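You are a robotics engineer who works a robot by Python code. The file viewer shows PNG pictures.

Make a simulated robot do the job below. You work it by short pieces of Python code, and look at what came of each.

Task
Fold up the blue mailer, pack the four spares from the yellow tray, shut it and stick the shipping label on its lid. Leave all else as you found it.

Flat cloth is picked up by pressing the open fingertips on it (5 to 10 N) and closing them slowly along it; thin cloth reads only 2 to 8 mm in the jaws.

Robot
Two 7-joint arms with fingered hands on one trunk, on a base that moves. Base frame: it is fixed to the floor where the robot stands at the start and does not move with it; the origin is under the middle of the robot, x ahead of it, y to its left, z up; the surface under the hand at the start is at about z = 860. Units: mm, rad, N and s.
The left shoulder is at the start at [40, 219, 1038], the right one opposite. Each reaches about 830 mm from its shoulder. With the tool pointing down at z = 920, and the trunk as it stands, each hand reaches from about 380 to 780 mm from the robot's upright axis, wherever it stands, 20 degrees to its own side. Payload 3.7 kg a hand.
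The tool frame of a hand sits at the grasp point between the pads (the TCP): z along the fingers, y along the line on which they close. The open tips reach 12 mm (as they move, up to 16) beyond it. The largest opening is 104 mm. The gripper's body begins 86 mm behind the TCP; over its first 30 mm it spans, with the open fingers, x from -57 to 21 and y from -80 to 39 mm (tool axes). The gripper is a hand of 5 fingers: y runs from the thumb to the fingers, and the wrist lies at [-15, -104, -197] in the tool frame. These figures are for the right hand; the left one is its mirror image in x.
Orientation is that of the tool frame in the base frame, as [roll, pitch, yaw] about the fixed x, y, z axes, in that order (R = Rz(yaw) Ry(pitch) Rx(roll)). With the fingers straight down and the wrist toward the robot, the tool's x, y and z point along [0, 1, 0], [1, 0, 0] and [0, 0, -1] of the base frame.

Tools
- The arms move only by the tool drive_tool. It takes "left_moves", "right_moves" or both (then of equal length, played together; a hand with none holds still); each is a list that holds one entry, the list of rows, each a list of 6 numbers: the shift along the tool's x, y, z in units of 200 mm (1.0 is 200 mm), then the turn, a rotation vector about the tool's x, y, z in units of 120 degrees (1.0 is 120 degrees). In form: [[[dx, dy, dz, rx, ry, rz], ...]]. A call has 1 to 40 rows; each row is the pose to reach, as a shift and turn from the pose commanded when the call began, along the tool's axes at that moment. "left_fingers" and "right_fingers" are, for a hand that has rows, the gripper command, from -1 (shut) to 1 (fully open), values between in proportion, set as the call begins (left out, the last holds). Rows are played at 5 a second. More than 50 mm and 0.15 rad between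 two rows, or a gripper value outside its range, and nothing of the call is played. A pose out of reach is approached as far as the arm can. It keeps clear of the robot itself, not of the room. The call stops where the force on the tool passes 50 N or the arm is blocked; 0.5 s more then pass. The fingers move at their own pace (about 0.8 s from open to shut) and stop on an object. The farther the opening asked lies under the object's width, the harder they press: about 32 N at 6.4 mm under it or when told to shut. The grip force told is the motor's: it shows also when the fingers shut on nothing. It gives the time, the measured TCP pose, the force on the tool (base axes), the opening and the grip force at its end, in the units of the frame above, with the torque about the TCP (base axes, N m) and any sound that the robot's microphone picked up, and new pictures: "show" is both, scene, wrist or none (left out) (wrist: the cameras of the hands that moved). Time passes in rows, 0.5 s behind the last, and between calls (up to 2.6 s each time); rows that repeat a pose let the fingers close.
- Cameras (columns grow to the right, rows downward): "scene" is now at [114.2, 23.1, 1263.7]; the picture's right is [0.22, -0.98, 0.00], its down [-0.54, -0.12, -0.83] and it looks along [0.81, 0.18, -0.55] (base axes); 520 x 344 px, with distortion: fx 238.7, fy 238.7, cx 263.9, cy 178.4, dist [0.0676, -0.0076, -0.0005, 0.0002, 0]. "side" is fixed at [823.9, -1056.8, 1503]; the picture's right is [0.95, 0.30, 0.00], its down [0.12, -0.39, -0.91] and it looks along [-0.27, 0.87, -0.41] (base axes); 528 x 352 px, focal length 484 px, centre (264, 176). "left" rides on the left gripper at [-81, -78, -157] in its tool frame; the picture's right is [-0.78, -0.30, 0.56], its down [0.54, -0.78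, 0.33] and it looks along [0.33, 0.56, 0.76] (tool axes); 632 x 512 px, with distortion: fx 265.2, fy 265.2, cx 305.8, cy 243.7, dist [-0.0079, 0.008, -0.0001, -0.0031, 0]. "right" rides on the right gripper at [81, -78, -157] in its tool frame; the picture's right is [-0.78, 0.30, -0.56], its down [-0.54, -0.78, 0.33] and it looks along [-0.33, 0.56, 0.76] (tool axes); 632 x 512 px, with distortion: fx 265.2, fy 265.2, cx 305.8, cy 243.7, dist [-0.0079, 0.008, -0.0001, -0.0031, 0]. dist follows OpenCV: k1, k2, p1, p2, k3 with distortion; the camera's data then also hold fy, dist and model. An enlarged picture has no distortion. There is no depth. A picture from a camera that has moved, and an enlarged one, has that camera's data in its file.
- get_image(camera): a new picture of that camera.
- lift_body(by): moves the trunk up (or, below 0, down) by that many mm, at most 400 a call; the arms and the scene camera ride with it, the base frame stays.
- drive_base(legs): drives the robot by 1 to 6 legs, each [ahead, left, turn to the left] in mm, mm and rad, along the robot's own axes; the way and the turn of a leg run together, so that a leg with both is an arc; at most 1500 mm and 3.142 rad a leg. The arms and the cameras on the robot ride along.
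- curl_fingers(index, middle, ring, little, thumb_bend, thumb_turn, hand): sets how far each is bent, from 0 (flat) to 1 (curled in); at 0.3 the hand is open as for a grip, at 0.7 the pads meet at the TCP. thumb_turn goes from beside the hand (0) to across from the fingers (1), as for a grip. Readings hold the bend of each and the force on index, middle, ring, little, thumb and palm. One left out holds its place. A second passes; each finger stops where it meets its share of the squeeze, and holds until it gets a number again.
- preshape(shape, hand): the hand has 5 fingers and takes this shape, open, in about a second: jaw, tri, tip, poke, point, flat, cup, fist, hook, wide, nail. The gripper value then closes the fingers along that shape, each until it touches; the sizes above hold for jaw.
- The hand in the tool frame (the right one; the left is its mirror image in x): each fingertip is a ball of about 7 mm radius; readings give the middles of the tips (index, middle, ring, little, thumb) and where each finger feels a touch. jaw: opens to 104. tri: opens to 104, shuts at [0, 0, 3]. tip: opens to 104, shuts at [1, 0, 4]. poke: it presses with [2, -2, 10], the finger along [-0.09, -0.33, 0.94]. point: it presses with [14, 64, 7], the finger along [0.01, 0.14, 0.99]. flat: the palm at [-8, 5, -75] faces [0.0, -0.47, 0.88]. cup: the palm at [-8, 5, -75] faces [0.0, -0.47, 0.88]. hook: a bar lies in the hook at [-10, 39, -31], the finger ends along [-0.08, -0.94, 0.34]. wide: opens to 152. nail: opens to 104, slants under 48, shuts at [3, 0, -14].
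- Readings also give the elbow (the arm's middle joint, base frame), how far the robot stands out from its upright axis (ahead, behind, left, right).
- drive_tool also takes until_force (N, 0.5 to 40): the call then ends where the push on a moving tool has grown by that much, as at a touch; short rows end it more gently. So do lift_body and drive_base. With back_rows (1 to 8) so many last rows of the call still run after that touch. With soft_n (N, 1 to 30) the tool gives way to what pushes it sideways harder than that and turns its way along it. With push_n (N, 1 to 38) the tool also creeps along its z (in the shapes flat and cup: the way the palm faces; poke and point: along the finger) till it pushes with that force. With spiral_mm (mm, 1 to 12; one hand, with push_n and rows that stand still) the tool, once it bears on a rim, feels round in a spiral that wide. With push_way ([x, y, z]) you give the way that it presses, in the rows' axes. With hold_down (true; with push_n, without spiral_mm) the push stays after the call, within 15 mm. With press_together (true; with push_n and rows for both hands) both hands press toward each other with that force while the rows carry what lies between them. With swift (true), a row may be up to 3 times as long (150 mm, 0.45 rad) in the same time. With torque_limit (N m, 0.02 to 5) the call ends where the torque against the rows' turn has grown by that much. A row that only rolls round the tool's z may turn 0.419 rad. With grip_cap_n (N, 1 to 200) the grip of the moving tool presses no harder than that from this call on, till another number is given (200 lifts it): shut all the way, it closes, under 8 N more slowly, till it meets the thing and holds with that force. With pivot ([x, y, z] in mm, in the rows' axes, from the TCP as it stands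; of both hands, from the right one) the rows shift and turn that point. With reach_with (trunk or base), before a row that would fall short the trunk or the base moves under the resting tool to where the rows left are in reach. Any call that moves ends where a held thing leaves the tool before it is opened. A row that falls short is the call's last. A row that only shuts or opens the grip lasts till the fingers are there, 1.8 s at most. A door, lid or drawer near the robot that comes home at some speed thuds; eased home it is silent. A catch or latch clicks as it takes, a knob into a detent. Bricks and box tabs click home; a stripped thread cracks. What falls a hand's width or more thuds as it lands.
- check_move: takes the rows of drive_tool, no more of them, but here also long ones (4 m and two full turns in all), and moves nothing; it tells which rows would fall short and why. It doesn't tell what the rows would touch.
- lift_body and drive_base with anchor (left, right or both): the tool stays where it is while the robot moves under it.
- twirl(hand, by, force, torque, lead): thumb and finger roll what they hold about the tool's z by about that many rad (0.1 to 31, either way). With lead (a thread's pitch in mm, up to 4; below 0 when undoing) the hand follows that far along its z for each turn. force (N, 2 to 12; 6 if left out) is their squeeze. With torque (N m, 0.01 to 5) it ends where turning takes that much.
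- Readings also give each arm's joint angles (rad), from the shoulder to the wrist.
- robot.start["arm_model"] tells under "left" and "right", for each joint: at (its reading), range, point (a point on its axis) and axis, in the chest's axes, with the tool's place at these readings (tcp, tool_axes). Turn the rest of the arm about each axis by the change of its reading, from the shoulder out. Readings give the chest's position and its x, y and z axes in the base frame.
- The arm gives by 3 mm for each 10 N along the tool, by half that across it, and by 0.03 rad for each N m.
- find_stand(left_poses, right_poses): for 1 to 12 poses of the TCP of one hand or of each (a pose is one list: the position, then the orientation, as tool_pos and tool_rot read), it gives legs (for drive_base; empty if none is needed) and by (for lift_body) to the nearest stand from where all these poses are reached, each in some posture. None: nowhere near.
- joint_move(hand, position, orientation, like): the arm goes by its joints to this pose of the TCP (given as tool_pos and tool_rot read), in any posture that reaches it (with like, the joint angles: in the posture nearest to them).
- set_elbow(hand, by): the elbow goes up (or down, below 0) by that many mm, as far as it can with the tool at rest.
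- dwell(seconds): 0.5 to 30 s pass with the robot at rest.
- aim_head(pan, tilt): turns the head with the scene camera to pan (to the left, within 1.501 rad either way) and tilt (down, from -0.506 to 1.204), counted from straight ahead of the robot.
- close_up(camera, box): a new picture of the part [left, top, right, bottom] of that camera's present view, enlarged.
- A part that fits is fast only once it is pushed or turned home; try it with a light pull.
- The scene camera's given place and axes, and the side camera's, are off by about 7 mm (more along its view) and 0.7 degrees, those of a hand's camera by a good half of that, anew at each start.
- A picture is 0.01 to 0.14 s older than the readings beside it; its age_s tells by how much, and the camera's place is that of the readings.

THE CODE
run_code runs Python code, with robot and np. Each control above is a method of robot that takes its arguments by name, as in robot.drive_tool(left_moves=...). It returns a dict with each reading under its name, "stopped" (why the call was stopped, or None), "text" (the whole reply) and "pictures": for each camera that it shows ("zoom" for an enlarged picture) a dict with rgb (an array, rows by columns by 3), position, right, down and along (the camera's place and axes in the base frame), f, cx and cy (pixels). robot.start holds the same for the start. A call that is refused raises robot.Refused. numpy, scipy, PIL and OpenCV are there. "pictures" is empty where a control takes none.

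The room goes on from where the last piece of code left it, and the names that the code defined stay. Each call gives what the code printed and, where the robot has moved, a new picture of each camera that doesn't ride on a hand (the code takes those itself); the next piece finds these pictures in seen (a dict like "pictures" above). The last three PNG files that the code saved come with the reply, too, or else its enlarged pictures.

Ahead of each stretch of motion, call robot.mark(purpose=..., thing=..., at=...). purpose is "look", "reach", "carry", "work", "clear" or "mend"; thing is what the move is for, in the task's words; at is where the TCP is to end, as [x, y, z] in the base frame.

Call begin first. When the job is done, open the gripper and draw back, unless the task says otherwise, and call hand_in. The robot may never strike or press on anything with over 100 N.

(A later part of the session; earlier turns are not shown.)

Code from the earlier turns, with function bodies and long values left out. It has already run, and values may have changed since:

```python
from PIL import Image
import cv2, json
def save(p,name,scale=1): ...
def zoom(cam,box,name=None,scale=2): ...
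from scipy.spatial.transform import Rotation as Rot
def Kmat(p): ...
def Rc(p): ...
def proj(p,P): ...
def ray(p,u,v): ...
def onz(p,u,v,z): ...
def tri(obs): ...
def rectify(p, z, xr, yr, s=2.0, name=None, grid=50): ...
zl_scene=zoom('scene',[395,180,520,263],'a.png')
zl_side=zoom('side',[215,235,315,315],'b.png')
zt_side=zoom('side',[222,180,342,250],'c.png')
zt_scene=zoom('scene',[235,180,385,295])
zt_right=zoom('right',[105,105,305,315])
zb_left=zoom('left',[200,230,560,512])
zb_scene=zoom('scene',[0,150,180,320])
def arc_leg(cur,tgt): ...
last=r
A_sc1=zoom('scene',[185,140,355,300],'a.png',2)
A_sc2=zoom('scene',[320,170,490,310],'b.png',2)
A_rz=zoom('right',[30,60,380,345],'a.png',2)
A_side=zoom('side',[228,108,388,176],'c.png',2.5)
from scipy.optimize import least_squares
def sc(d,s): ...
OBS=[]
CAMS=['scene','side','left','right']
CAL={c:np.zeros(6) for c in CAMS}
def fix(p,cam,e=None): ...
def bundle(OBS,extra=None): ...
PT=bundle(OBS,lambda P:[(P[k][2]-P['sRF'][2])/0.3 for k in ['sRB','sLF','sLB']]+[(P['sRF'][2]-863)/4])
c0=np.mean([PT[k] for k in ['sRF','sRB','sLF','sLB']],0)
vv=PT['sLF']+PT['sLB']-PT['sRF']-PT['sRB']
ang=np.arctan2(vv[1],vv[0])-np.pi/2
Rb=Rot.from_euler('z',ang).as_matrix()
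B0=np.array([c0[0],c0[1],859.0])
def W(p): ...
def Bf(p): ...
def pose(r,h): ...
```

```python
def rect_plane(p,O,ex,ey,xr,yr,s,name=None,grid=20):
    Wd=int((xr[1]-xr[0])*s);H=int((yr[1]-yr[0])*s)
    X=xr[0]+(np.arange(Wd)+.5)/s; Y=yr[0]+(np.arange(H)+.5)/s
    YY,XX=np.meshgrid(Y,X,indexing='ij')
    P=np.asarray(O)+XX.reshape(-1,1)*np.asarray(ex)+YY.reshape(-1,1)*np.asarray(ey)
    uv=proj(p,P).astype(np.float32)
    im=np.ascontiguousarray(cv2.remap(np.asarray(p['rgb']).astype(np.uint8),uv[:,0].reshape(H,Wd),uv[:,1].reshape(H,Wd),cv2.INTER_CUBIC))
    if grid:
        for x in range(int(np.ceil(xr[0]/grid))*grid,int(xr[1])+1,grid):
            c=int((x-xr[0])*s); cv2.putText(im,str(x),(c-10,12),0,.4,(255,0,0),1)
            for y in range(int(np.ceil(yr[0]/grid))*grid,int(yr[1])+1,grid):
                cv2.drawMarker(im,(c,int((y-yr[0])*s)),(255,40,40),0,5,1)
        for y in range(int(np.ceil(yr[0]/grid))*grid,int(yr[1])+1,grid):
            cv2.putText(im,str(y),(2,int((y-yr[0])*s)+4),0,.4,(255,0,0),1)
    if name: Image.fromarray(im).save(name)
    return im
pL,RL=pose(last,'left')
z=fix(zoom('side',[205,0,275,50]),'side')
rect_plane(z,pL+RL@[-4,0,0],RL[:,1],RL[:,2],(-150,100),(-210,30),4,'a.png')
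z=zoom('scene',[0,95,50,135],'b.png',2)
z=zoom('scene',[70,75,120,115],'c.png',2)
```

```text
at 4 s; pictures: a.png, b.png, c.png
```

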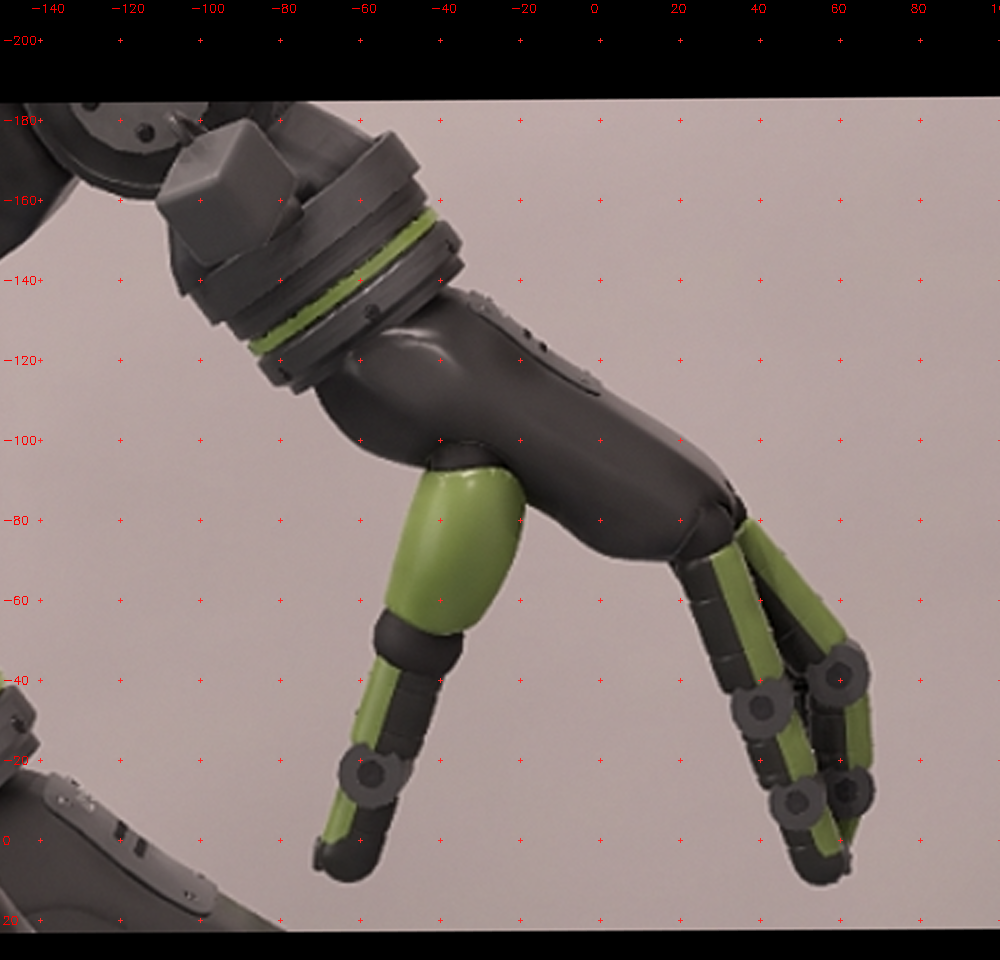

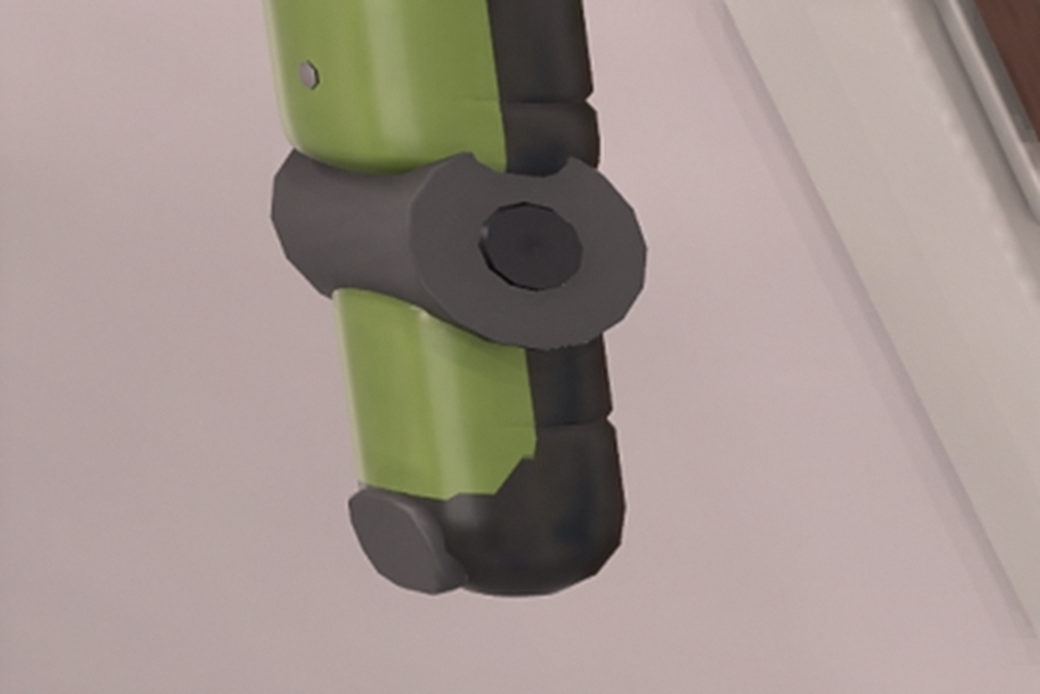

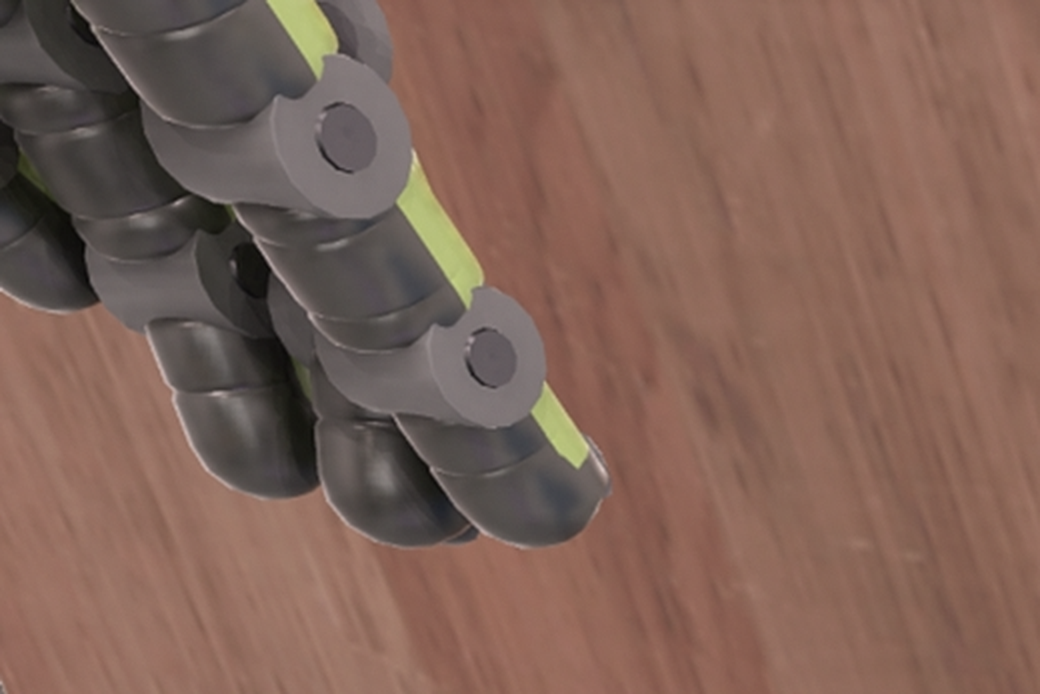

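```python
from scipy.spatial.transform import Slerp
from scipy.interpolate import PchipInterpolator
R0t=np.array([[0,1,0],[1,0,0],[0,0,-1.]])
def Rx(a): return Rot.from_euler('x',a,degrees=True).as_matrix()
def Ry(a): return Rot.from_euler('y',a,degrees=True).as_matrix()
def Rz(a): return Rot.from_euler('z',a,degrees=True).as_matrix()
def ori(yaw=0,pitch=0,roll=0):
    # bench frame; yaw left, pitch tilts tool z toward tool y (hand flatter), roll about the heading (positive: top leans right)
    return Rz(yaw)@Rx(roll)@Ry(-pitch)@R0t
def bpose(h,r=None):
    p,R=pose(r or last,h); return Bf(p),Rb.T@R
def at(pt,R,off): return (np.asarray(pt,float)-R@np.asarray(off,float),R)
def tips(h,r=None):
    r=r or last; p,R=bpose(h,r); return p+np.array(r[h+'_fingertips'])@R.T
AM=robot.start['arm_model']
def fk(h,q):
    m=AM[h]; T=np.eye(4); pts=[]
    for i in range(7):
        a=np.array(m['axis'][i]); a/=np.linalg.norm(a); o=np.array(m['point'][i])
        pts.append(T[:3,:3]@o+T[:3,3])
        Ri=Rot.from_rotvec(a*(q[i]-m['at'][i])).as_matrix(); Ti=np.eye(4); Ti[:3,:3]=Ri; Ti[:3,3]=o-Ri@o
        T=T@Ti
    return T[:3,:3]@np.array(m['tcp'])+T[:3,3],T[:3,:3]@np.array(m['tool_axes']).T,np.array(pts)
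def chest(r=None):
    r=r or last; return Bf(r['chest position']),Rb.T@np.array(r['chest axes']).T
def fkb(h,q,dc=(0,0,0)):
    cp,cR=chest(); cp=cp+np.array(dc); p,R,pts=fk(h,q); return cp+cR@p,cR@R,cp+pts@cR.T
def ik(h,p,R,q0=None,dc=(0,0,0),w=1.0):
    q0=np.array(last[h+'_joint angles'] if q0 is None else q0); rg=np.array(AM[h]['range'])
    def f(q):
        a,B,_=fkb(h,q,dc); return np.r_[a-p,200*Rot.from_matrix(B@R.T).as_rotvec(),w*(q-q0)]
    s=least_squares(f,np.clip(q0,rg[:,0]+.031,rg[:,1]-.031),bounds=(rg[:,0]+.03,rg[:,1]-.03))
    return s.x,np.linalg.norm(s.fun[:6])
for h in ['left','right']:
    print(bpose(h)[0],fkb(h,last[h+'_joint angles'])[0],chest()[0])
CMD={h:bpose(h) for h in ['left','right']}
def rows_of(h,path):
    p0,Rr=CMD[h]
    return [[float(x) for x in np.r_[Rr.T@(p-p0)/200,Rot.from_matrix(Rr.T@R).as_rotvec()/np.radians(120)]] for p,R in path]
def spline(start,wps,step=35,astep=0.11,n=None,ease=True):
    K=[start]+list(wps)
    d=[max(np.linalg.norm(K[i+1][0]-K[i][0])/step,Rot.from_matrix(K[i][1].T@K[i+1][1]).magnitude()/astep,1e-3) for i in range(len(K)-1)]
    t=np.r_[0,np.cumsum(d)]
    P=PchipInterpolator(t,np.array([k[0] for k in K])); S=Slerp(t,Rot.from_matrix(np.array([k[1] for k in K])))
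    n=n or int(np.ceil(t[-1]))+(1 if ease and t[-1]>2 else 0)
    s=np.arange(1,n+1)/n
    if ease: s=s-0.22*np.sin(2*np.pi*s)/(2*np.pi)
    tt=np.clip(s*t[-1],0,t[-1])
    return [(P(x),S(x).as_matrix()) for x in tt]
def show(r,hands=('left','right')):
    print('t',r['clock'],'stopped:',r['stopped'])
    for h in hands:
        p,R=bpose(h,r)
        print(h,'tcp',p,'F',Rb.T@np.array(r[h+'_contact_force']),'w',r[h+'_gripper_width'],'ff',r[h+'_finger forces'],'idx',tips(h,r)[0],'thb',tips(h,r)[4])
    for l in r['text'].split('\n'):
        k=l.split(':')[0]
        if k not in robot.start or k=='stopped': print('  >',l)
def plan(left=None,right=None,step=35,astep=0.11,n=None,ease=True):
    w={h:x for h,x in (('left',left),('right',right)) if x is not None}
    if n is None: n=max(len(spline(CMD[h],x,step,astep,ease=ease)) for h,x in w.items())
    return {h:spline(CMD[h],x,step,astep,n,ease) for h,x in w.items()}
def chk(paths):
    r=robot.check_move(**{h+'_moves':[rows_of(h,p)] for h,p in paths.items()}); print(r['text'])
LOG=[]
def run(paths,quiet=False,**kw):
    global last
    r=robot.drive_tool(**{h+'_moves':[rows_of(h,p)] for h,p in paths.items()},**kw); last=r; LOG.append(r)
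    for h,p in paths.items():
        m=bpose(h,r)
        if r['stopped'] or 'push_n' in kw or 'soft_n' in kw or np.linalg.norm(m[0]-p[-1][0])>8: CMD[h]=m
        else: CMD[h]=p[-1]
    if not quiet: show(r,list(paths))
    return r
def go(left=None,right=None,step=35,astep=0.11,n=None,ease=True,**kw): return run(plan(left,right,step,astep,n,ease),**kw)
def call(fn,**kw):
    global last
    r=getattr(robot,fn)(**kw); last=r; LOG.append(r); return r
def mark(purpose,thing,p): robot.mark(purpose=purpose,thing=thing,at=[float(x) for x in W(p)])
# bench edges
for u,v in [(0,600),(620,690)]: print(Bf(onz(fix(A_sc1,'scene'),u/2,v/2,859)))
for u,v in [(0,582),(405,2)]: print(Bf(onz(fix(A_sc1,'scene'),u/2,v/2,859)))
```

```text
[-117.4  440.6  277.6] [-120.3  439.   280. ] [-555.    10.6  179.3]
[-195.6  -16.4  234. ] [-196.9  -19.4  235. ] [-555.    10.6  179.3]
[-216.9  303.8    0. ]
[-199.    36.2    0. ]
[-208.9  309.2    0. ]
[415.5 310.8   0. ]
at 4 s; pictures: none, as the robot has not moved
```

```python
def top(p,z,ur,vr,s=2.0,name=None,grid=50):
    # picture: right = -v, down = -u ; labels are negated coordinates
    im=rect_plane(p,W([0,0,z]),-Rb[:,1],-Rb[:,0],(-vr[1],-vr[0]),(-ur[1],-ur[0]),s,None,0)
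    for v in range(int(np.ceil(vr[0]/grid))*grid,int(vr[1])+1,grid):
        c=int((vr[1]-v)*s); cv2.putText(im,str(v),(c-10,12),0,.4,(255,0,0),1)
        for u in range(int(np.ceil(ur[0]/grid))*grid,int(ur[1])+1,grid): cv2.drawMarker(im,(c,int((ur[1]-u)*s)),(255,40,40),0,5,1)
    for u in range(int(np.ceil(ur[0]/grid))*grid,int(ur[1])+1,grid): cv2.putText(im,str(u),(2,int((ur[1]-u)*s)+4),0,.4,(255,0,0),1)
    if name: Image.fromarray(im).save(name)
    return im
z=fix(zoom('scene',[130,120,520,344]),'scene'); top(z,0,(-280,480),(-450,380),1.3,'a.png')
z=zoom('side',[60,100,260,352],'b.png',2)
```

```text
at 4 s; pictures: a.png, b.png
```

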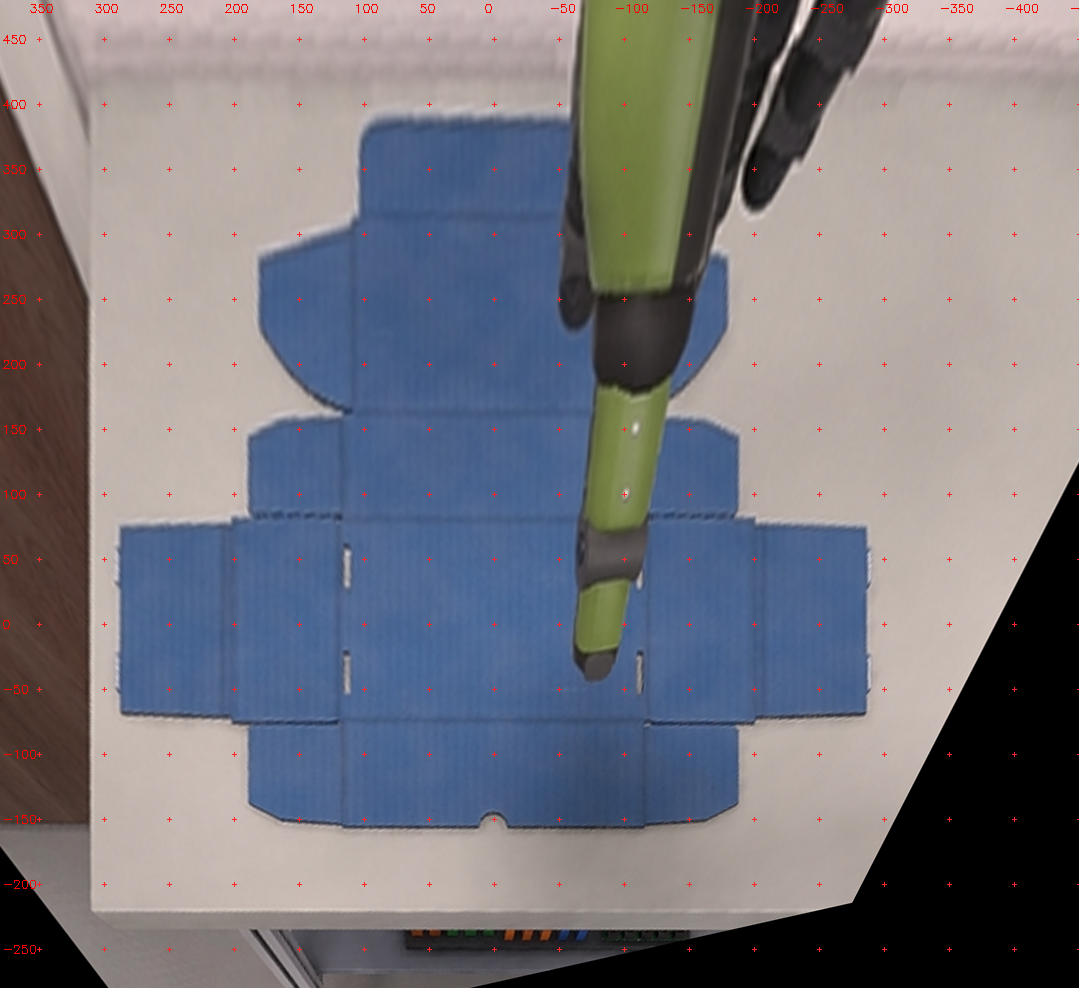

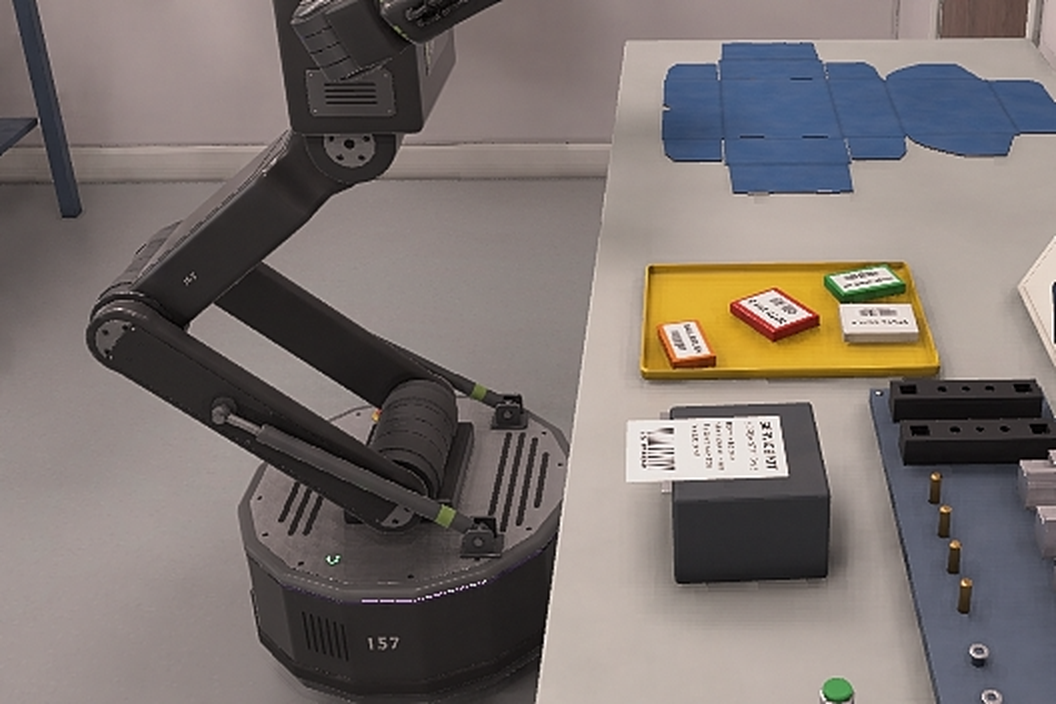

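```python
RLh=ori(-45,0); RRn=ori(20,45)
pth=plan(left=[(np.array([0,200,150.]),ori(-30,0)),(np.array([40,60,40.]),RLh)],right=[(np.array([-175,-75,130.]),ori(15,25)),(np.array([-160,-55,55.]),RRn)],step=40)
print(len(pth['left'])); chk(pth)
for h in pth:
    q=None
    for p,R in pth[h]: q,e=ik(h,p,R,q)
    print(h,np.round(q,2).tolist(),e,fkb(h,q)[2][3])
```

```text
13
left hand would fall short: row 12, 13 (row 12: joint 1, 2 at its end (1 is at the shoulder); short by 31.0 mm and 0.052 rad; another posture of the arm reaches the last pose; with reach_with the robot looks for a place from which the rows are in reach)
right hand would fall short: row 7, 8, 9, 10, 11, 12, 13 (row 7: joint 4 at its end (1 is at the shoulder); short by 11.0 mm and 0.052 rad; the last pose is in reach with the trunk moved by 100.0 mm; with reach_with the robot looks for a place from which the rows are in reach)
left fingertips at the last pose, as now bent (base frame): [[420.0, 654.0, 897.0], [428.0, 669.0, 896.0], [436.0, 684.0, 900.0], [440.0, 699.0, 919.0], [317.0, 710.0, 898.0]]
right fingertips at the last pose, as now bent (base frame): [[251.0, 540.0, 953.0], [263.0, 528.0, 953.0], [271.0, 513.0, 956.0], [269.0, 492.0, 968.0], [190.0, 483.0, 871.0]]
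left [-1.12, 2.54, 1.07, 1.6, 1.82, -0.57, 0.17] 43.64629624067349 [-265.2  392.4  288.6]
right [2.35, -0.06, -2.54, 2.48, -2.83, 1.56, -0.39] 54.677570589478286 [-281.5 -180.6  391.1]
at 4 s; pictures: scene, side
```

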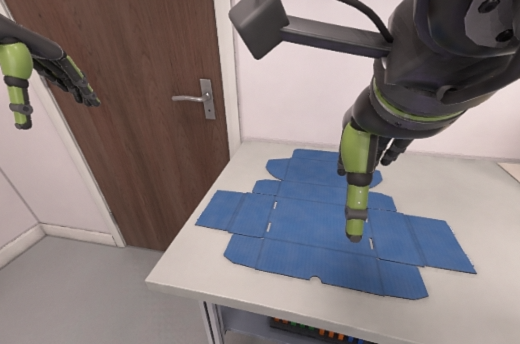

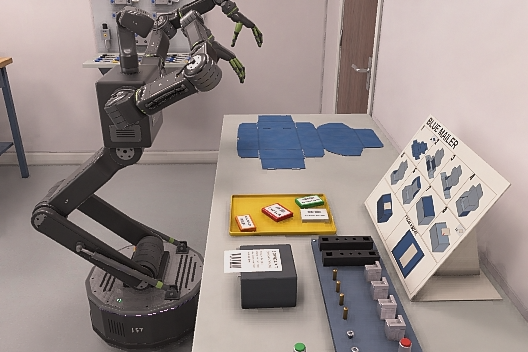

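```python
ARM={}
for h in AM:
    m=AM[h]; ax=np.array(m['axis']); ax/=np.linalg.norm(ax,axis=1)[:,None]
    Kx=np.array([[[0,-a[2],a[1]],[a[2],0,-a[0]],[-a[1],a[0],0]] for a in ax])
    U,_,Vt=np.linalg.svd(np.array(m['tool_axes']).T)
    ARM[h]=dict(ax=ax,K=Kx,K2=Kx@Kx,o=np.array(m['point']),at=np.array(m['at']),rg=np.array(m['range']),tcp=np.array(m['tcp']),R=U@Vt)
def fkj(h,q):
    A=ARM[h]; d=np.asarray(q)-A['at']; Rs=np.eye(3)+np.sin(d)[:,None,None]*A['K']+(1-np.cos(d))[:,None,None]*A['K2']
    R=np.eye(3); t=np.zeros(3); pts=np.zeros((7,3)); axs=np.zeros((7,3))
    for i in range(7):
        pts[i]=R@A['o'][i]+t; axs[i]=R@A['ax'][i]; R=R@Rs[i]; t=pts[i]-R@A['o'][i]
    p=R@A['tcp']+t
    return p,R@A['R'],pts,np.vstack([np.cross(axs,p-pts).T,200*axs.T])
def ik2(h,p,R,q0,dc=(0,0,0),it=60,center=0.15):
    cp,cR=chest(); pc=cR.T@(p-cp-np.array(dc)); Rcc=cR.T@R; rg=ARM[h]['rg']; lo,hi=rg[:,0]+.04,rg[:,1]-.04; mid=rg.mean(1); half=(rg[:,1]-rg[:,0])/2
    q=np.clip(np.array(q0,float),lo,hi)
    for k in range(it):
        a,B,pts,J=fkj(h,q); e=np.r_[pc-a,200*cv2.Rodrigues(Rcc@B.T)[0].ravel()]
        g=-center*((q-mid)/half)**3*(k<it-6)
        free=np.ones(7)
        for _ in range(2):
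            Jf=J*free; Ji=Jf.T@np.linalg.inv(Jf@Jf.T+100*np.eye(6)); dq=Ji@e+free*((np.eye(7)-Ji@Jf)@g)
            bad=((q<=lo)&(dq<0))|((q>=hi)&(dq>0))
            if not bad.any(): break
            free[bad]=0
        q=np.clip(q+dq*min(1,.4/max(1e-9,np.abs(dq).max())),lo,hi)
    a,B,pts,J=fkj(h,q); e=np.r_[pc-a,200*cv2.Rodrigues(Rcc@B.T)[0].ravel()]
    return q,np.linalg.norm(e),cp+np.array(dc)+cR@pts[3],np.minimum(q-rg[:,0],rg[:,1]-q).min()
rng=np.random.default_rng(0)
def sols(h,p,R,dc=(0,0,0),N=14):
    out=[]; rg=ARM[h]['rg']
    for i in range(N):
        q,e,el,mg=ik2(h,np.array(p,float),R,rg.mean(1)+(rng.random(7)-.5)*(rg[:,1]-rg[:,0])*.8,dc,it=120,center=.4)
        if e<1 and all(np.abs(q-o[0]).max()>.5 for o in out): out.append((q,el,mg))
    return sorted(out,key=lambda o:-o[2])
for dz in [0,150]:
  for h,p,R in [('left',[40,60,10],ori(-45,0)),('right',[-160,-55,20],ori(30,45)),('right',[-40,-55,70],ori(30,-10)),('right',[0,-285,15],ori(80,45)),('right',[0,-90,60],ori(80,-10)),('right',[200,-165,15],ori(45,40))]:
    print(dz,h,p)
    for q,el,mg in sols(h,p,R,(0,0,dz)): print('    ',np.round(q,2).tolist(),el,round(mg,2))
```

```text
0 left [40, 60, 10]
     [1.37, 0.44, -1.14, 1.36, 1.27, -1.22, 0.07] [-223.2  344.4  128.7] 0.79
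     [1.04, 0.14, -0.47, 1.36, -2.39, 1.61, 2.96] [-232.3  260.5   37. ] 0.04
0 right [-160, -55, 20]
0 right [-40, -55, 70]
     [1.65, 0.51, -1.36, 1.62, 1.4, -1.43, 0.59] [-232.5 -349.   208.2] 0.58
0 right [0, -285, 15]
     [1.2, 0.85, -1.14, 0.77, -0.41, 1.52, 1.5] [-308.6 -439.   107.3] 0.48
     [0.95, 0.59, -0.1, 0.77, 1.89, -1.78, -1.4] [-291.3 -386.8   42.4] 0.23
0 right [0, -90, 60]
     [1.78, 0.46, -1.63, 1.17, -1.11, 1.31, 2.43] [-230.8 -334.8  239.9] 0.57
     [1.53, 0.42, -1.16, 1.17, 1.67, -1.54, -0.64] [-220.6 -324.8  176.8] 0.46
0 right [200, -165, 15]
     [1.16, 0.21, -0.07, 0.56, 1.34, -1.0, -1.23] [-224.6 -276.2   74.8] 0.52
     [1.33, 0.43, -1.17, 0.55, -0.67, 0.72, 1.78] [-228.5 -327.3  116.2] 0.52
     [1.6, -0.03, 2.24, 0.56, 2.42, 1.17, 1.33] [-199.5 -219.3  176.3] 0.33
     [1.61, 0.39, -2.27, 0.56, -2.51, -0.71, -1.79] [-218.4 -318.9  177.4] 0.3
150 left [40, 60, 10]
     [1.04, 0.39, -1.06, 1.28, 1.05, -1.03, -0.05] [-249.9  329.7  186. ] 0.79
     [0.88, 0.27, -0.74, 1.28, -2.29, 1.2, 2.96] [-265.5  298.2  145.1] 0.04
150 right [-160, -55, 20]
     [-0.19, 0.57, -0.57, 2.23, -0.34, -0.38, 0.69] [-552.4 -372.4   58.8] 0.29
     [0.41, 0.9, -1.32, 2.23, 2.25, 0.76, -1.54] [-429.1 -448.3  138.3] 0.28
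     [-0.42, -0.15, -0.05, 2.23, -2.28, 0.69, 2.15] [-626.1 -162.1   35.4] 0.25
150 right [-40, -55, 70]
     [1.28, 0.52, -1.33, 1.66, 1.07, -1.29, 0.59] [-243.2 -352.2  253.3] 0.72
     [1.59, 0.53, -1.74, 1.66, -1.88, 1.03, -2.43] [-233.8 -354.5  330.9] 0.57
150 right [0, -285, 15]
150 right [0, -90, 60]
     [1.23, 0.43, -1.13, 1.2, 1.48, -1.36, -0.73] [-236.2 -326.9  237.6] 0.65
     [1.46, 0.47, -1.57, 1.2, -1.33, 1.13, 2.39] [-228.3 -339.2  297.8] 0.61
150 right [200, -165, 15]
at 4 s; pictures: none, as the robot has not moved
```

```python
qA=np.array([1.0,0.5,-1.1,1.5,1.3,-1.2,0.0])
for dz in [80,110,140]:
    dc=(0,0,dz)
    for h,p,R in [('left',[40,60,60],ori(-45,0)),('left',[40,60,8],ori(-45,0)),('right',[-175,-85,80],ori(30,35)),('right',[-160,-75,25],ori(30,35)),('right',[-160,-75,25],ori(30,45)),('right',[-160,-75,25],ori(20,35)),('right',[-130,-75,70],ori(30,20)),('right',[-30,-75,70],ori(30,-10))]:
        q,e,el,mg=ik2(h,np.array(p,float),R,qA,dc,it=120,center=.3); print(dz,h,p,np.round(q,2).tolist(),round(e,1),el,round(mg,2))
```

```text
80 left [40, 60, 60] [1.3, 0.44, -1.13, 1.37, 1.22, -1.18, 0.06] 0.0 [-227.2  344.4  189.5] 0.83
80 left [40, 60, 8] [1.18, 0.43, -1.11, 1.35, 1.14, -1.12, 0.03] 0.0 [-235.8  340.9  156.6] 0.83
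80 right [-175, -85, 80] [0.34, 0.93, -0.61, 2.47, 0.41, -0.81, 0.68] 37.9 [-436.8 -459.1   78.9] 0.04
80 right [-160, -75, 25] [0.2, 0.82, -0.71, 2.47, 0.03, -0.86, 0.75] 3.2 [-459.6 -433.6   41. ] 0.04
80 right [-160, -75, 25] [0.02, 0.81, -0.66, 2.44, -0.28, -0.63, 0.9] 0.0 [-498.7 -433.    33.8] 0.07
80 right [-160, -75, 25] [0.09, 0.6, -0.67, 2.47, -0.18, -1.03, 0.71] 11.7 [-478.1 -379.7   -6.2] 0.04
80 right [-130, -75, 70] [0.93, 0.87, -1.03, 2.41, 0.56, -1.2, 0.88] 0.0 [-338.5 -443.   137.2] 0.11
80 right [-30, -75, 70] [1.45, 0.56, -1.33, 1.65, 1.24, -1.35, 0.54] 0.0 [-240.4 -364.1  231.3] 0.66
110 left [40, 60, 60] [1.23, 0.43, -1.12, 1.36, 1.18, -1.15, 0.04] 0.0 [-231.9  342.9  200.4] 0.84
110 left [40, 60, 8] [1.12, 0.41, -1.09, 1.33, 1.1, -1.08, -0.0] 0.0 [-241.7  336.9  168.2] 0.81
110 right [-175, -85, 80] [0.21, 0.91, -0.64, 2.47, 0.18, -0.76, 0.74] 26.5 [-460.7 -454.    93.6] 0.04
110 right [-160, -75, 25] [0.13, 0.81, -0.73, 2.42, -0.07, -0.78, 0.78] 0.0 [-474.6 -432.2   66.3] 0.09
110 right [-160, -75, 25] [-0.05, 0.78, -0.66, 2.36, -0.39, -0.53, 0.95] 0.0 [-514.4 -426.1   56.5] 0.15
110 right [-160, -75, 25] [0.05, 0.65, -0.73, 2.45, -0.27, -0.98, 0.8] 0.0 [-489.1 -391.8   30.4] 0.06
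110 right [-130, -75, 70] [0.76, 0.84, -0.97, 2.38, 0.47, -1.17, 0.82] 0.0 [-356.4 -437.   135.5] 0.13
110 right [-30, -75, 70] [1.37, 0.56, -1.32, 1.65, 1.18, -1.32, 0.54] 0.0 [-243.2 -363.9  240.4] 0.69
140 left [40, 60, 60] [1.17, 0.42, -1.1, 1.35, 1.13, -1.11, 0.02] 0.0 [-237.4  340.   211.7] 0.82
140 left [40, 60, 8] [1.06, 0.39, -1.07, 1.29, 1.06, -1.04, -0.04] 0.0 [-248.1  331.4  180.5] 0.79
140 right [-175, -85, 80] [0.12, 0.88, -0.68, 2.47, -0.0, -0.76, 0.8] 11.8 [-478.3 -448.3  112.7] 0.04
140 right [-160, -75, 25] [0.07, 0.8, -0.75, 2.35, -0.16, -0.69, 0.82] 0.0 [-487.3 -428.9   91. ] 0.17
140 right [-160, -75, 25] [-0.12, 0.73, -0.63, 2.28, -0.47, -0.43, 0.97] 0.0 [-531.8 -413.8   76.1] 0.23
140 right [-160, -75, 25] [0.01, 0.66, -0.75, 2.37, -0.36, -0.88, 0.86] 0.0 [-501.9 -393.9   60.8] 0.14
140 right [-130, -75, 70] [0.61, 0.81, -0.91, 2.35, 0.38, -1.12, 0.75] 0.0 [-376.9 -429.9  137.7] 0.16
140 right [-30, -75, 70] [1.29, 0.55, -1.31, 1.64, 1.11, -1.29, 0.53] 0.0 [-247.3 -362.5  248.8] 0.72
at 4 s; pictures: none, as the robot has not moved
```

```python
def jmove(h,p,R,like):
    r=call('joint_move',hand=h,position=[float(x) for x in W(p)],orientation=[float(x) for x in Rot.from_matrix(Rb@R).as_euler('xyz')],like=[float(x) for x in like])
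    CMD[h]=(np.array(p,float),R); show(r,[h]); print(r[h+'_joint angles']); return r
def sync():
    for h in CMD: CMD[h]=bpose(h)
mark('reach','blue mailer',[40,60,70])
r=call('lift_body',by=140); sync(); show(r)
jmove('left',[40,60,70],ori(-45,0),[1.17,0.42,-1.1,1.35,1.13,-1.11,0.02])
mark('reach','front wall of the blue mailer',[-150,-110,150])
r=call('preshape',shape='nail',hand='right'); print(r['right_fingertips'],r['right_gripper_width'],r['right_bend'])
print(chest()[0])
for p,R in [([-150,-110,150],ori(25,15)),([-155,-100,110],ori(25,25))]:
    print(ik2('right',np.array(p,float),R,qA,it=120,center=.3))
```

```text
t 5.8 stopped: None
left tcp [-118.9  439.7  416.6] F [-0.8 -0.6 -0.1] w 103.7 ff [0.0, 0.0, 0.0, 0.1, 0.0, 0.1] idx [-61.2 433.1 413.7] thb [-177.4  439.7  415.1]
right tcp [-196.   -17.6  372.9] F [-0.3  0.3  0.7] w 103.6 ff [0.0, 0.1, 0.1, 0.1, 0.0, 0.1] idx [-138.1  -12.2  370.3] thb [-253.8  -17.1  370.4]
t 10.5 stopped: None
left tcp [39.3 60.  70. ] F [ 0.6  0.2 -0.7] w 103.5 ff [0.0, 0.0, 0.1, 0.0, 0.1, 0.0] idx [75.9 14.9 67.4] thb [ -2.6 100.9  68.1]
[1.162, 0.429, -1.065, 1.382, 1.115, -1.148, 0.033]
[[1.0, 57.3, 3.7], [-8.5, -4.7, -45.8], [-24.3, -7.2, -51.7], [-35.5, -9.8, -54.9], [0.2, -57.8, 2.6]] 103.0 [0.31, 0.92, 0.93, 0.92, 0.3, 0.97]
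[-551.4    8.3  319. ]
(array([ 1.1,  1. , -1.1,  2.5,  0.8, -1.3,  1. ]), np.float64(4.045178986755172), array([-336.8, -466.8,  246.9]), np.float64(0.040000000000000036))
(array([ 0.5,  0.9, -0.8,  2.5,  0.4, -1.2,  0.8]), np.float64(18.283367806537587), array([-394.1, -445.6,  138.9]), np.float64(0.040000000000000036))
at 11 s; pictures: scene, side
```

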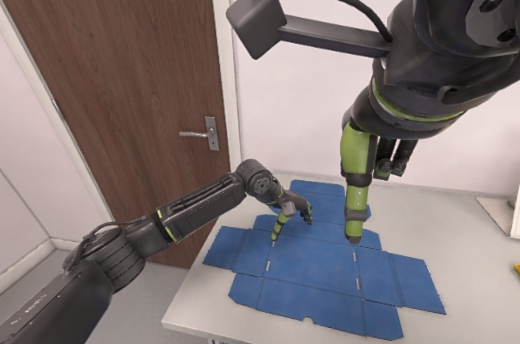

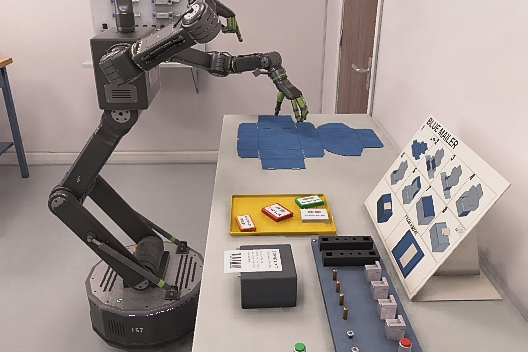

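```python
p,R=np.array([-135,-115,120.]),ori(25,12)
q,e,el,mg=ik2('right',p,R,qA,it=120,center=.3); print(np.round(q,2).tolist(),e,el,mg)
jmove('right',p,R,q)
```

```text
[1.05, 0.96, -1.11, 2.41, 0.71, -1.26, 0.94] 1.0634429903501374e-13 [-340.8 -463.9  229.3] 0.10766897998722902
t 16.2 stopped: None
right tcp [-135.3 -116.5  118.6] F [ 0.4  0.1 -1. ] w 103.8 ff [0.0, 0.0, 0.0, 0.0, 0.0, 0.0] idx [-84.4 -90.6 128.7] thb [-187.6 -140.7  104.5]
[1.014, 0.965, -1.073, 2.405, 0.712, -1.26, 0.918]
at 16 s; pictures: scene, side
```

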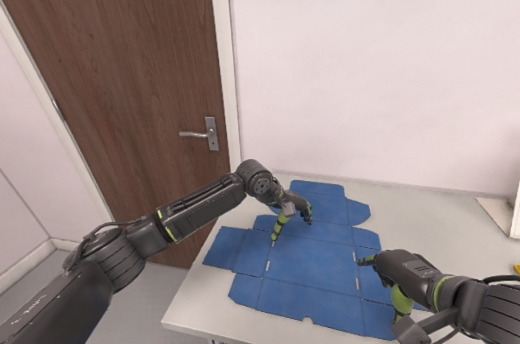

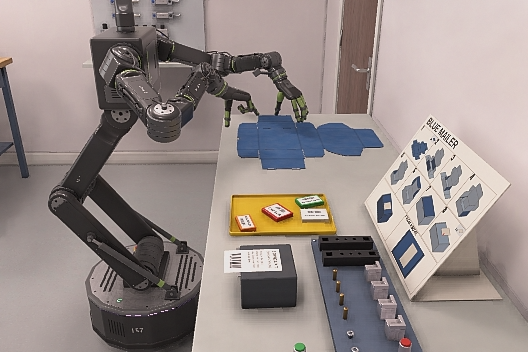

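```python
def g(w): return float(2*w/104-1)
mark('look','blue mailer',[40,60,70])
r=call('aim_head',pan=0.0,tilt=0.72)
mark('reach','front wall of the blue mailer',[-152,-80,35])
pth=plan(left=[(np.array([40,60,22.]),ori(-45,0))],right=[(np.array([-152,-80,35.]),ori(20,35))],step=25,astep=.09)
chk(pth)
r=run(pth,left_fingers=g(50),right_fingers=g(30))
print(r['right_fingertips'],r['right_bend'],r['left_fingertips'])
def handview(h,cam='side',name='a.png',yr=(-110,90),zr=(-130,40),s=5,x=0):
    p,R=pose(last,h); P=[p+R@[x,a,b] for a in yr for b in zr]
    full=fix(robot.get_image(camera=cam)['pictures'][cam],cam); uv=proj(full,P)
    z=fix(zoom(cam,boxof(uv,full)),cam)
    return rect_plane(z,p+R@[x,0,0],R[:,1],R[:,2],yr,zr,s,name)
def boxof(uv,full,m=3):
    H,Wd=full['rgb'].shape[:2]; a=np.maximum(uv.min(0)-m,0); b=np.minimum(uv.max(0)+m,[Wd,H]); return [int(a[0]),int(a[1]),int(b[0]),int(b[1])]
def look(cam,c,rad,name=None,scale=2):
    full=fix(robot.get_image(camera=cam)['pictures'][cam],cam); cw=W(c)
    d=np.linalg.norm(cw-full['position']); uv=proj(full,cw)[0]; H,Wd=full['rgb'].shape[:2]
    ry=full['f']*rad/d; rx=ry*Wd/H
    return fix(zoom(cam,boxof(np.array([uv-[rx,ry],uv+[rx,ry]]),full,0),name,scale),cam)
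handview('right','side','a.png')
z=look('right',bpose('right')[0],50,'b.png',1.5)
```

```text
every row is in reach
left fingertips at the last pose, as now bent (base frame): [[421.0, 656.0, 878.0], [429.0, 670.0, 877.0], [437.0, 685.0, 881.0], [441.0, 700.0, 900.0], [317.0, 711.0, 879.0]]
right fingertips at the last pose, as now bent (base frame): [[274.0, 521.0, 926.0], [219.0, 463.0, 930.0], [224.0, 446.0, 935.0], [228.0, 435.0, 939.0], [200.0, 459.0, 858.0]]
t 19.0 stopped: None
left tcp [38.8 59.5 22.8] F [ 0.4  0.4 -0.3] w 49.0 ff [0.0, 0.0, 0.0, 0.0, 0.0, 0.0] idx [57.7 32.4 19.1] thb [15.  82.8 19.4]
right tcp [-151.8  -80.9   32.8] F [0.5 0.6 0. ] w 30.4 ff [0.0, 0.0, 0.0, 0.0, 0.0, 0.0] idx [-145.   -75.6   56.1] thb [-178.7  -88.4   32.8]
  > left joints allow a turn about the tool's z of: [1.047, -2.269]
  > right joints allow a turn about the tool's z of: [1.745, -1.571]
[[2.6, 20.0, -14.4], [-9.9, -3.4, -47.3], [-24.2, -6.7, -54.4], [-36.7, -7.5, -62.1], [2.0, -22.9, -16.0]] [0.71, 0.93, 0.95, 0.96, 0.5, 1.0] [[-5.9, 32.5, 3.8], [11.0, 30.5, 4.0], [27.0, 33.3, 0.5], [41.9, 34.7, -12.5], [-0.3, -33.3, 3.3]]
at 19 s; pictures: scene, side, a.png, b.png
```

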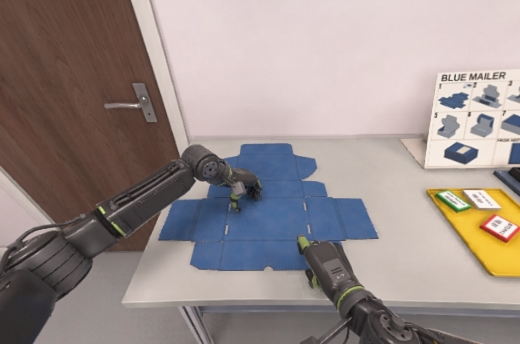

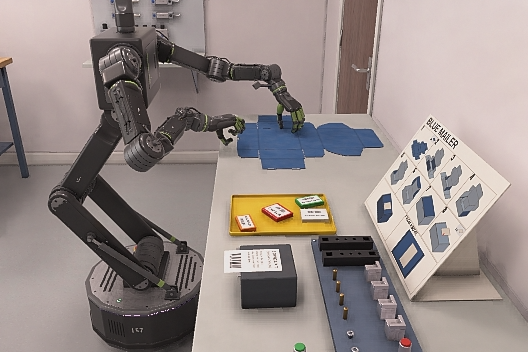

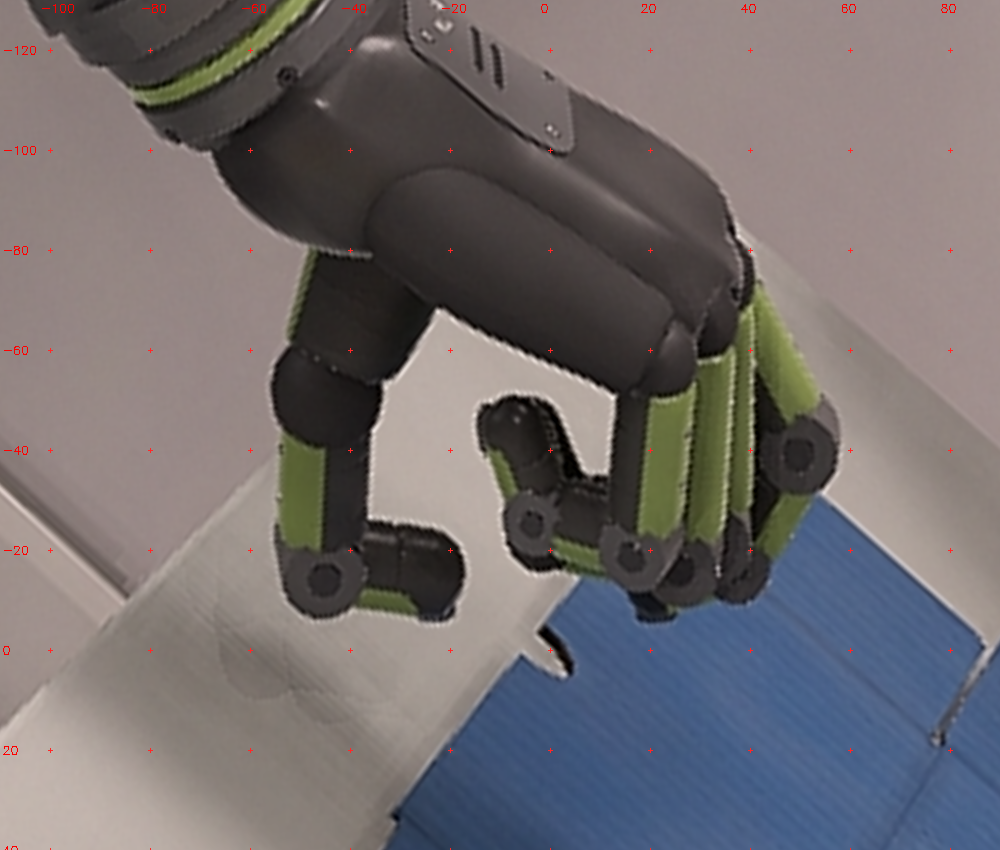

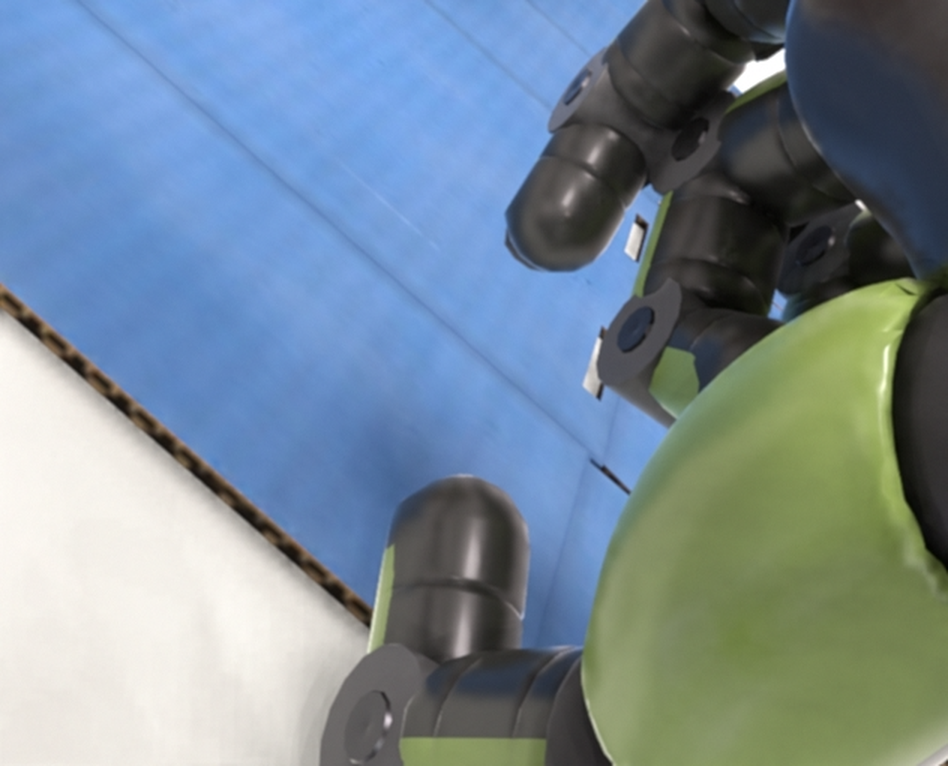

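```python
mark('work','hold the blue mailer down',[40,60,13])
p,R=CMD['left']
r=run({'left':[(p-[0,0,4],R),(p-[0,0,6],R)]+[(p-[0,0,6],R)]*3},push_n=14,hold_down=True)
print(r['left_fingertips'])
mark('reach','front wall of the blue mailer',[-150,-70,10])
r=call('curl_fingers',index=0.93,hand='right'); print(r['right_fingertips'],r['right_bend']); show(r)
```

```text
t 20.3 stopped: None
left tcp [40.2 59.  16. ] F [-1.3  1.5 14.3] w 49.2 ff [2.8, 0.6, 0.0, 0.1, 11.1, 0.0] idx [58.4 32.9 11.8] thb [15.9 82.8 13. ]
  > left_mean force: [-0.87, 1.14, 15.45]
  > left_still pressing with: 14
  > left_touch: [[-10.0, 32.4, 12.9], [8.3, 31.1, 12.2], -, -, [-3.4, -38.1, 12.3]]
  > right_mean force: [-0.05, -0.04, -0.21]
  > left joints allow a turn about the tool's z of: [1.047, -2.269]
[[-5.6, 31.3, 4.4], [11.3, 31.7, 3.6], [27.0, 33.3, 0.5], [41.9, 34.7, -12.5], [-0.2, -34.1, 2.8]]
[[5.5, -8.3, -39.6], [-8.4, -4.0, -47.6], [-24.2, -6.7, -54.4], [-36.4, -7.6, -62.6], [2.4, -22.8, -15.0]] [0.89, 0.93, 0.95, 0.96, 0.5, 1.0]
t 21.6 stopped: None
left tcp [40.  59.3 15.8] F [ 0.   1.6 15.7] w 51.0 ff [0.0, 0.1, 0.0, 0.1, 14.8, 0.0] idx [59.8 31.6 12.1] thb [16.9 82.2 12.7]
right tcp [-150.7  -80.5   34.2] F [0.6 0.4 0. ] w 12.9 ff [0.0, 0.0, 0.0, 0.0, 0.1, 0.1] idx [-180.3  -85.4   61.9] thb [-177.1  -87.6   33.4]
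  > left_mean force: [-1.6, 1.67, 14.46]
  > left_still pressing with: 14
  > left_touch: [-, -, -, -, [-3.2, -37.7, 11.9]]
  > right_mean force: [0.18, 0.05, 0.08]
at 22 s; pictures: scene, side
```

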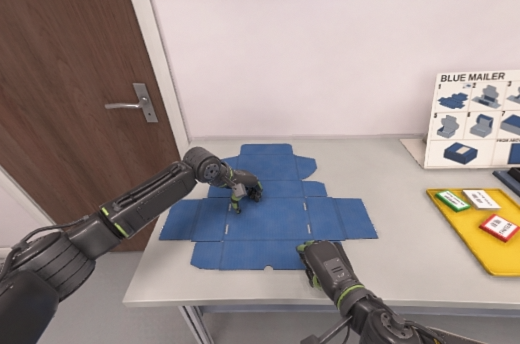

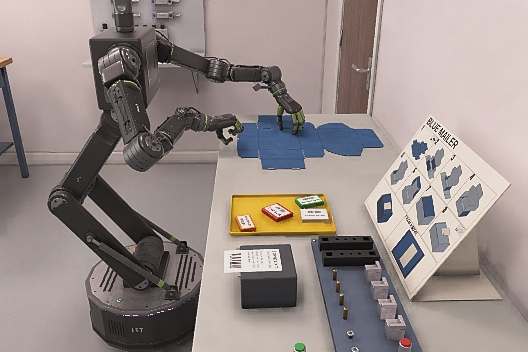

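```python
TH=np.array([2.4,-22.8,-15.0])
R1=ori(20,-3)
mark('reach','front wall of the blue mailer',at([-172,-45,10],R1,TH)[0])
pth=plan(right=[at([-174,-60,34],ori(20,12),TH),at([-173,-45,17],R1,TH)],step=20,astep=.1); 
r=run(pth)
r=go(right=[at([-173,-45,6],R1,TH)],n=5,ease=False,until_force=2.0)
z=look('right',tips('right')[4]+[8,0,-5],25,'a.png',1.5)
z=look('side',tips('right')[4]+[20,0,15],55,'b.png',2)
```

```text
t 23.8 stopped: None
right tcp [-151.1  -39.4   -0.1] F [-0.6  0.1 -0.1] w 16.7 ff [0.0, 0.0, 0.0, 0.0, 0.0, 0.0] idx [-163.8  -39.1   45.4] thb [-172.6  -44.6   16.1]
  > left_still pressing with: 14
  > left_touch: [[-9.7, 33.8, 11.8], [8.7, 31.5, 11.8], -, -, [-3.5, -36.7, 10.9]]
  > right joints allow a turn about the tool's z of: [0.698, -4.014]
t 25.4 stopped: stopped in row 5 (right hand): the force on the tool changed by as much as was asked; the commanded pose now lies on the row's line, as far along as the tool got
right tcp [-151.1  -39.6   -7.5] F [-0.6 -0.1  0.2] w 16.6 ff [0.0, 0.0, 0.1, 0.0, 0.2, 0.0] idx [-163.8  -39.3   38. ] thb [-172.6  -44.8    8.7]
  > left_still pressing with: 14
  > left_touch: [[-10.0, 34.3, 12.4], [9.2, 31.7, 11.7], -, -, [-5.1, -37.0, 12.6]]
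  > right joints allow a turn about the tool's z of: [0.698, -3.84]
  > stopped in row 5 (right hand): the force on the tool changed by as much as was asked; the commanded pose now lies on the row's line, as far along as the tool got
at 25 s; pictures: scene, side, a.png, b.png
```

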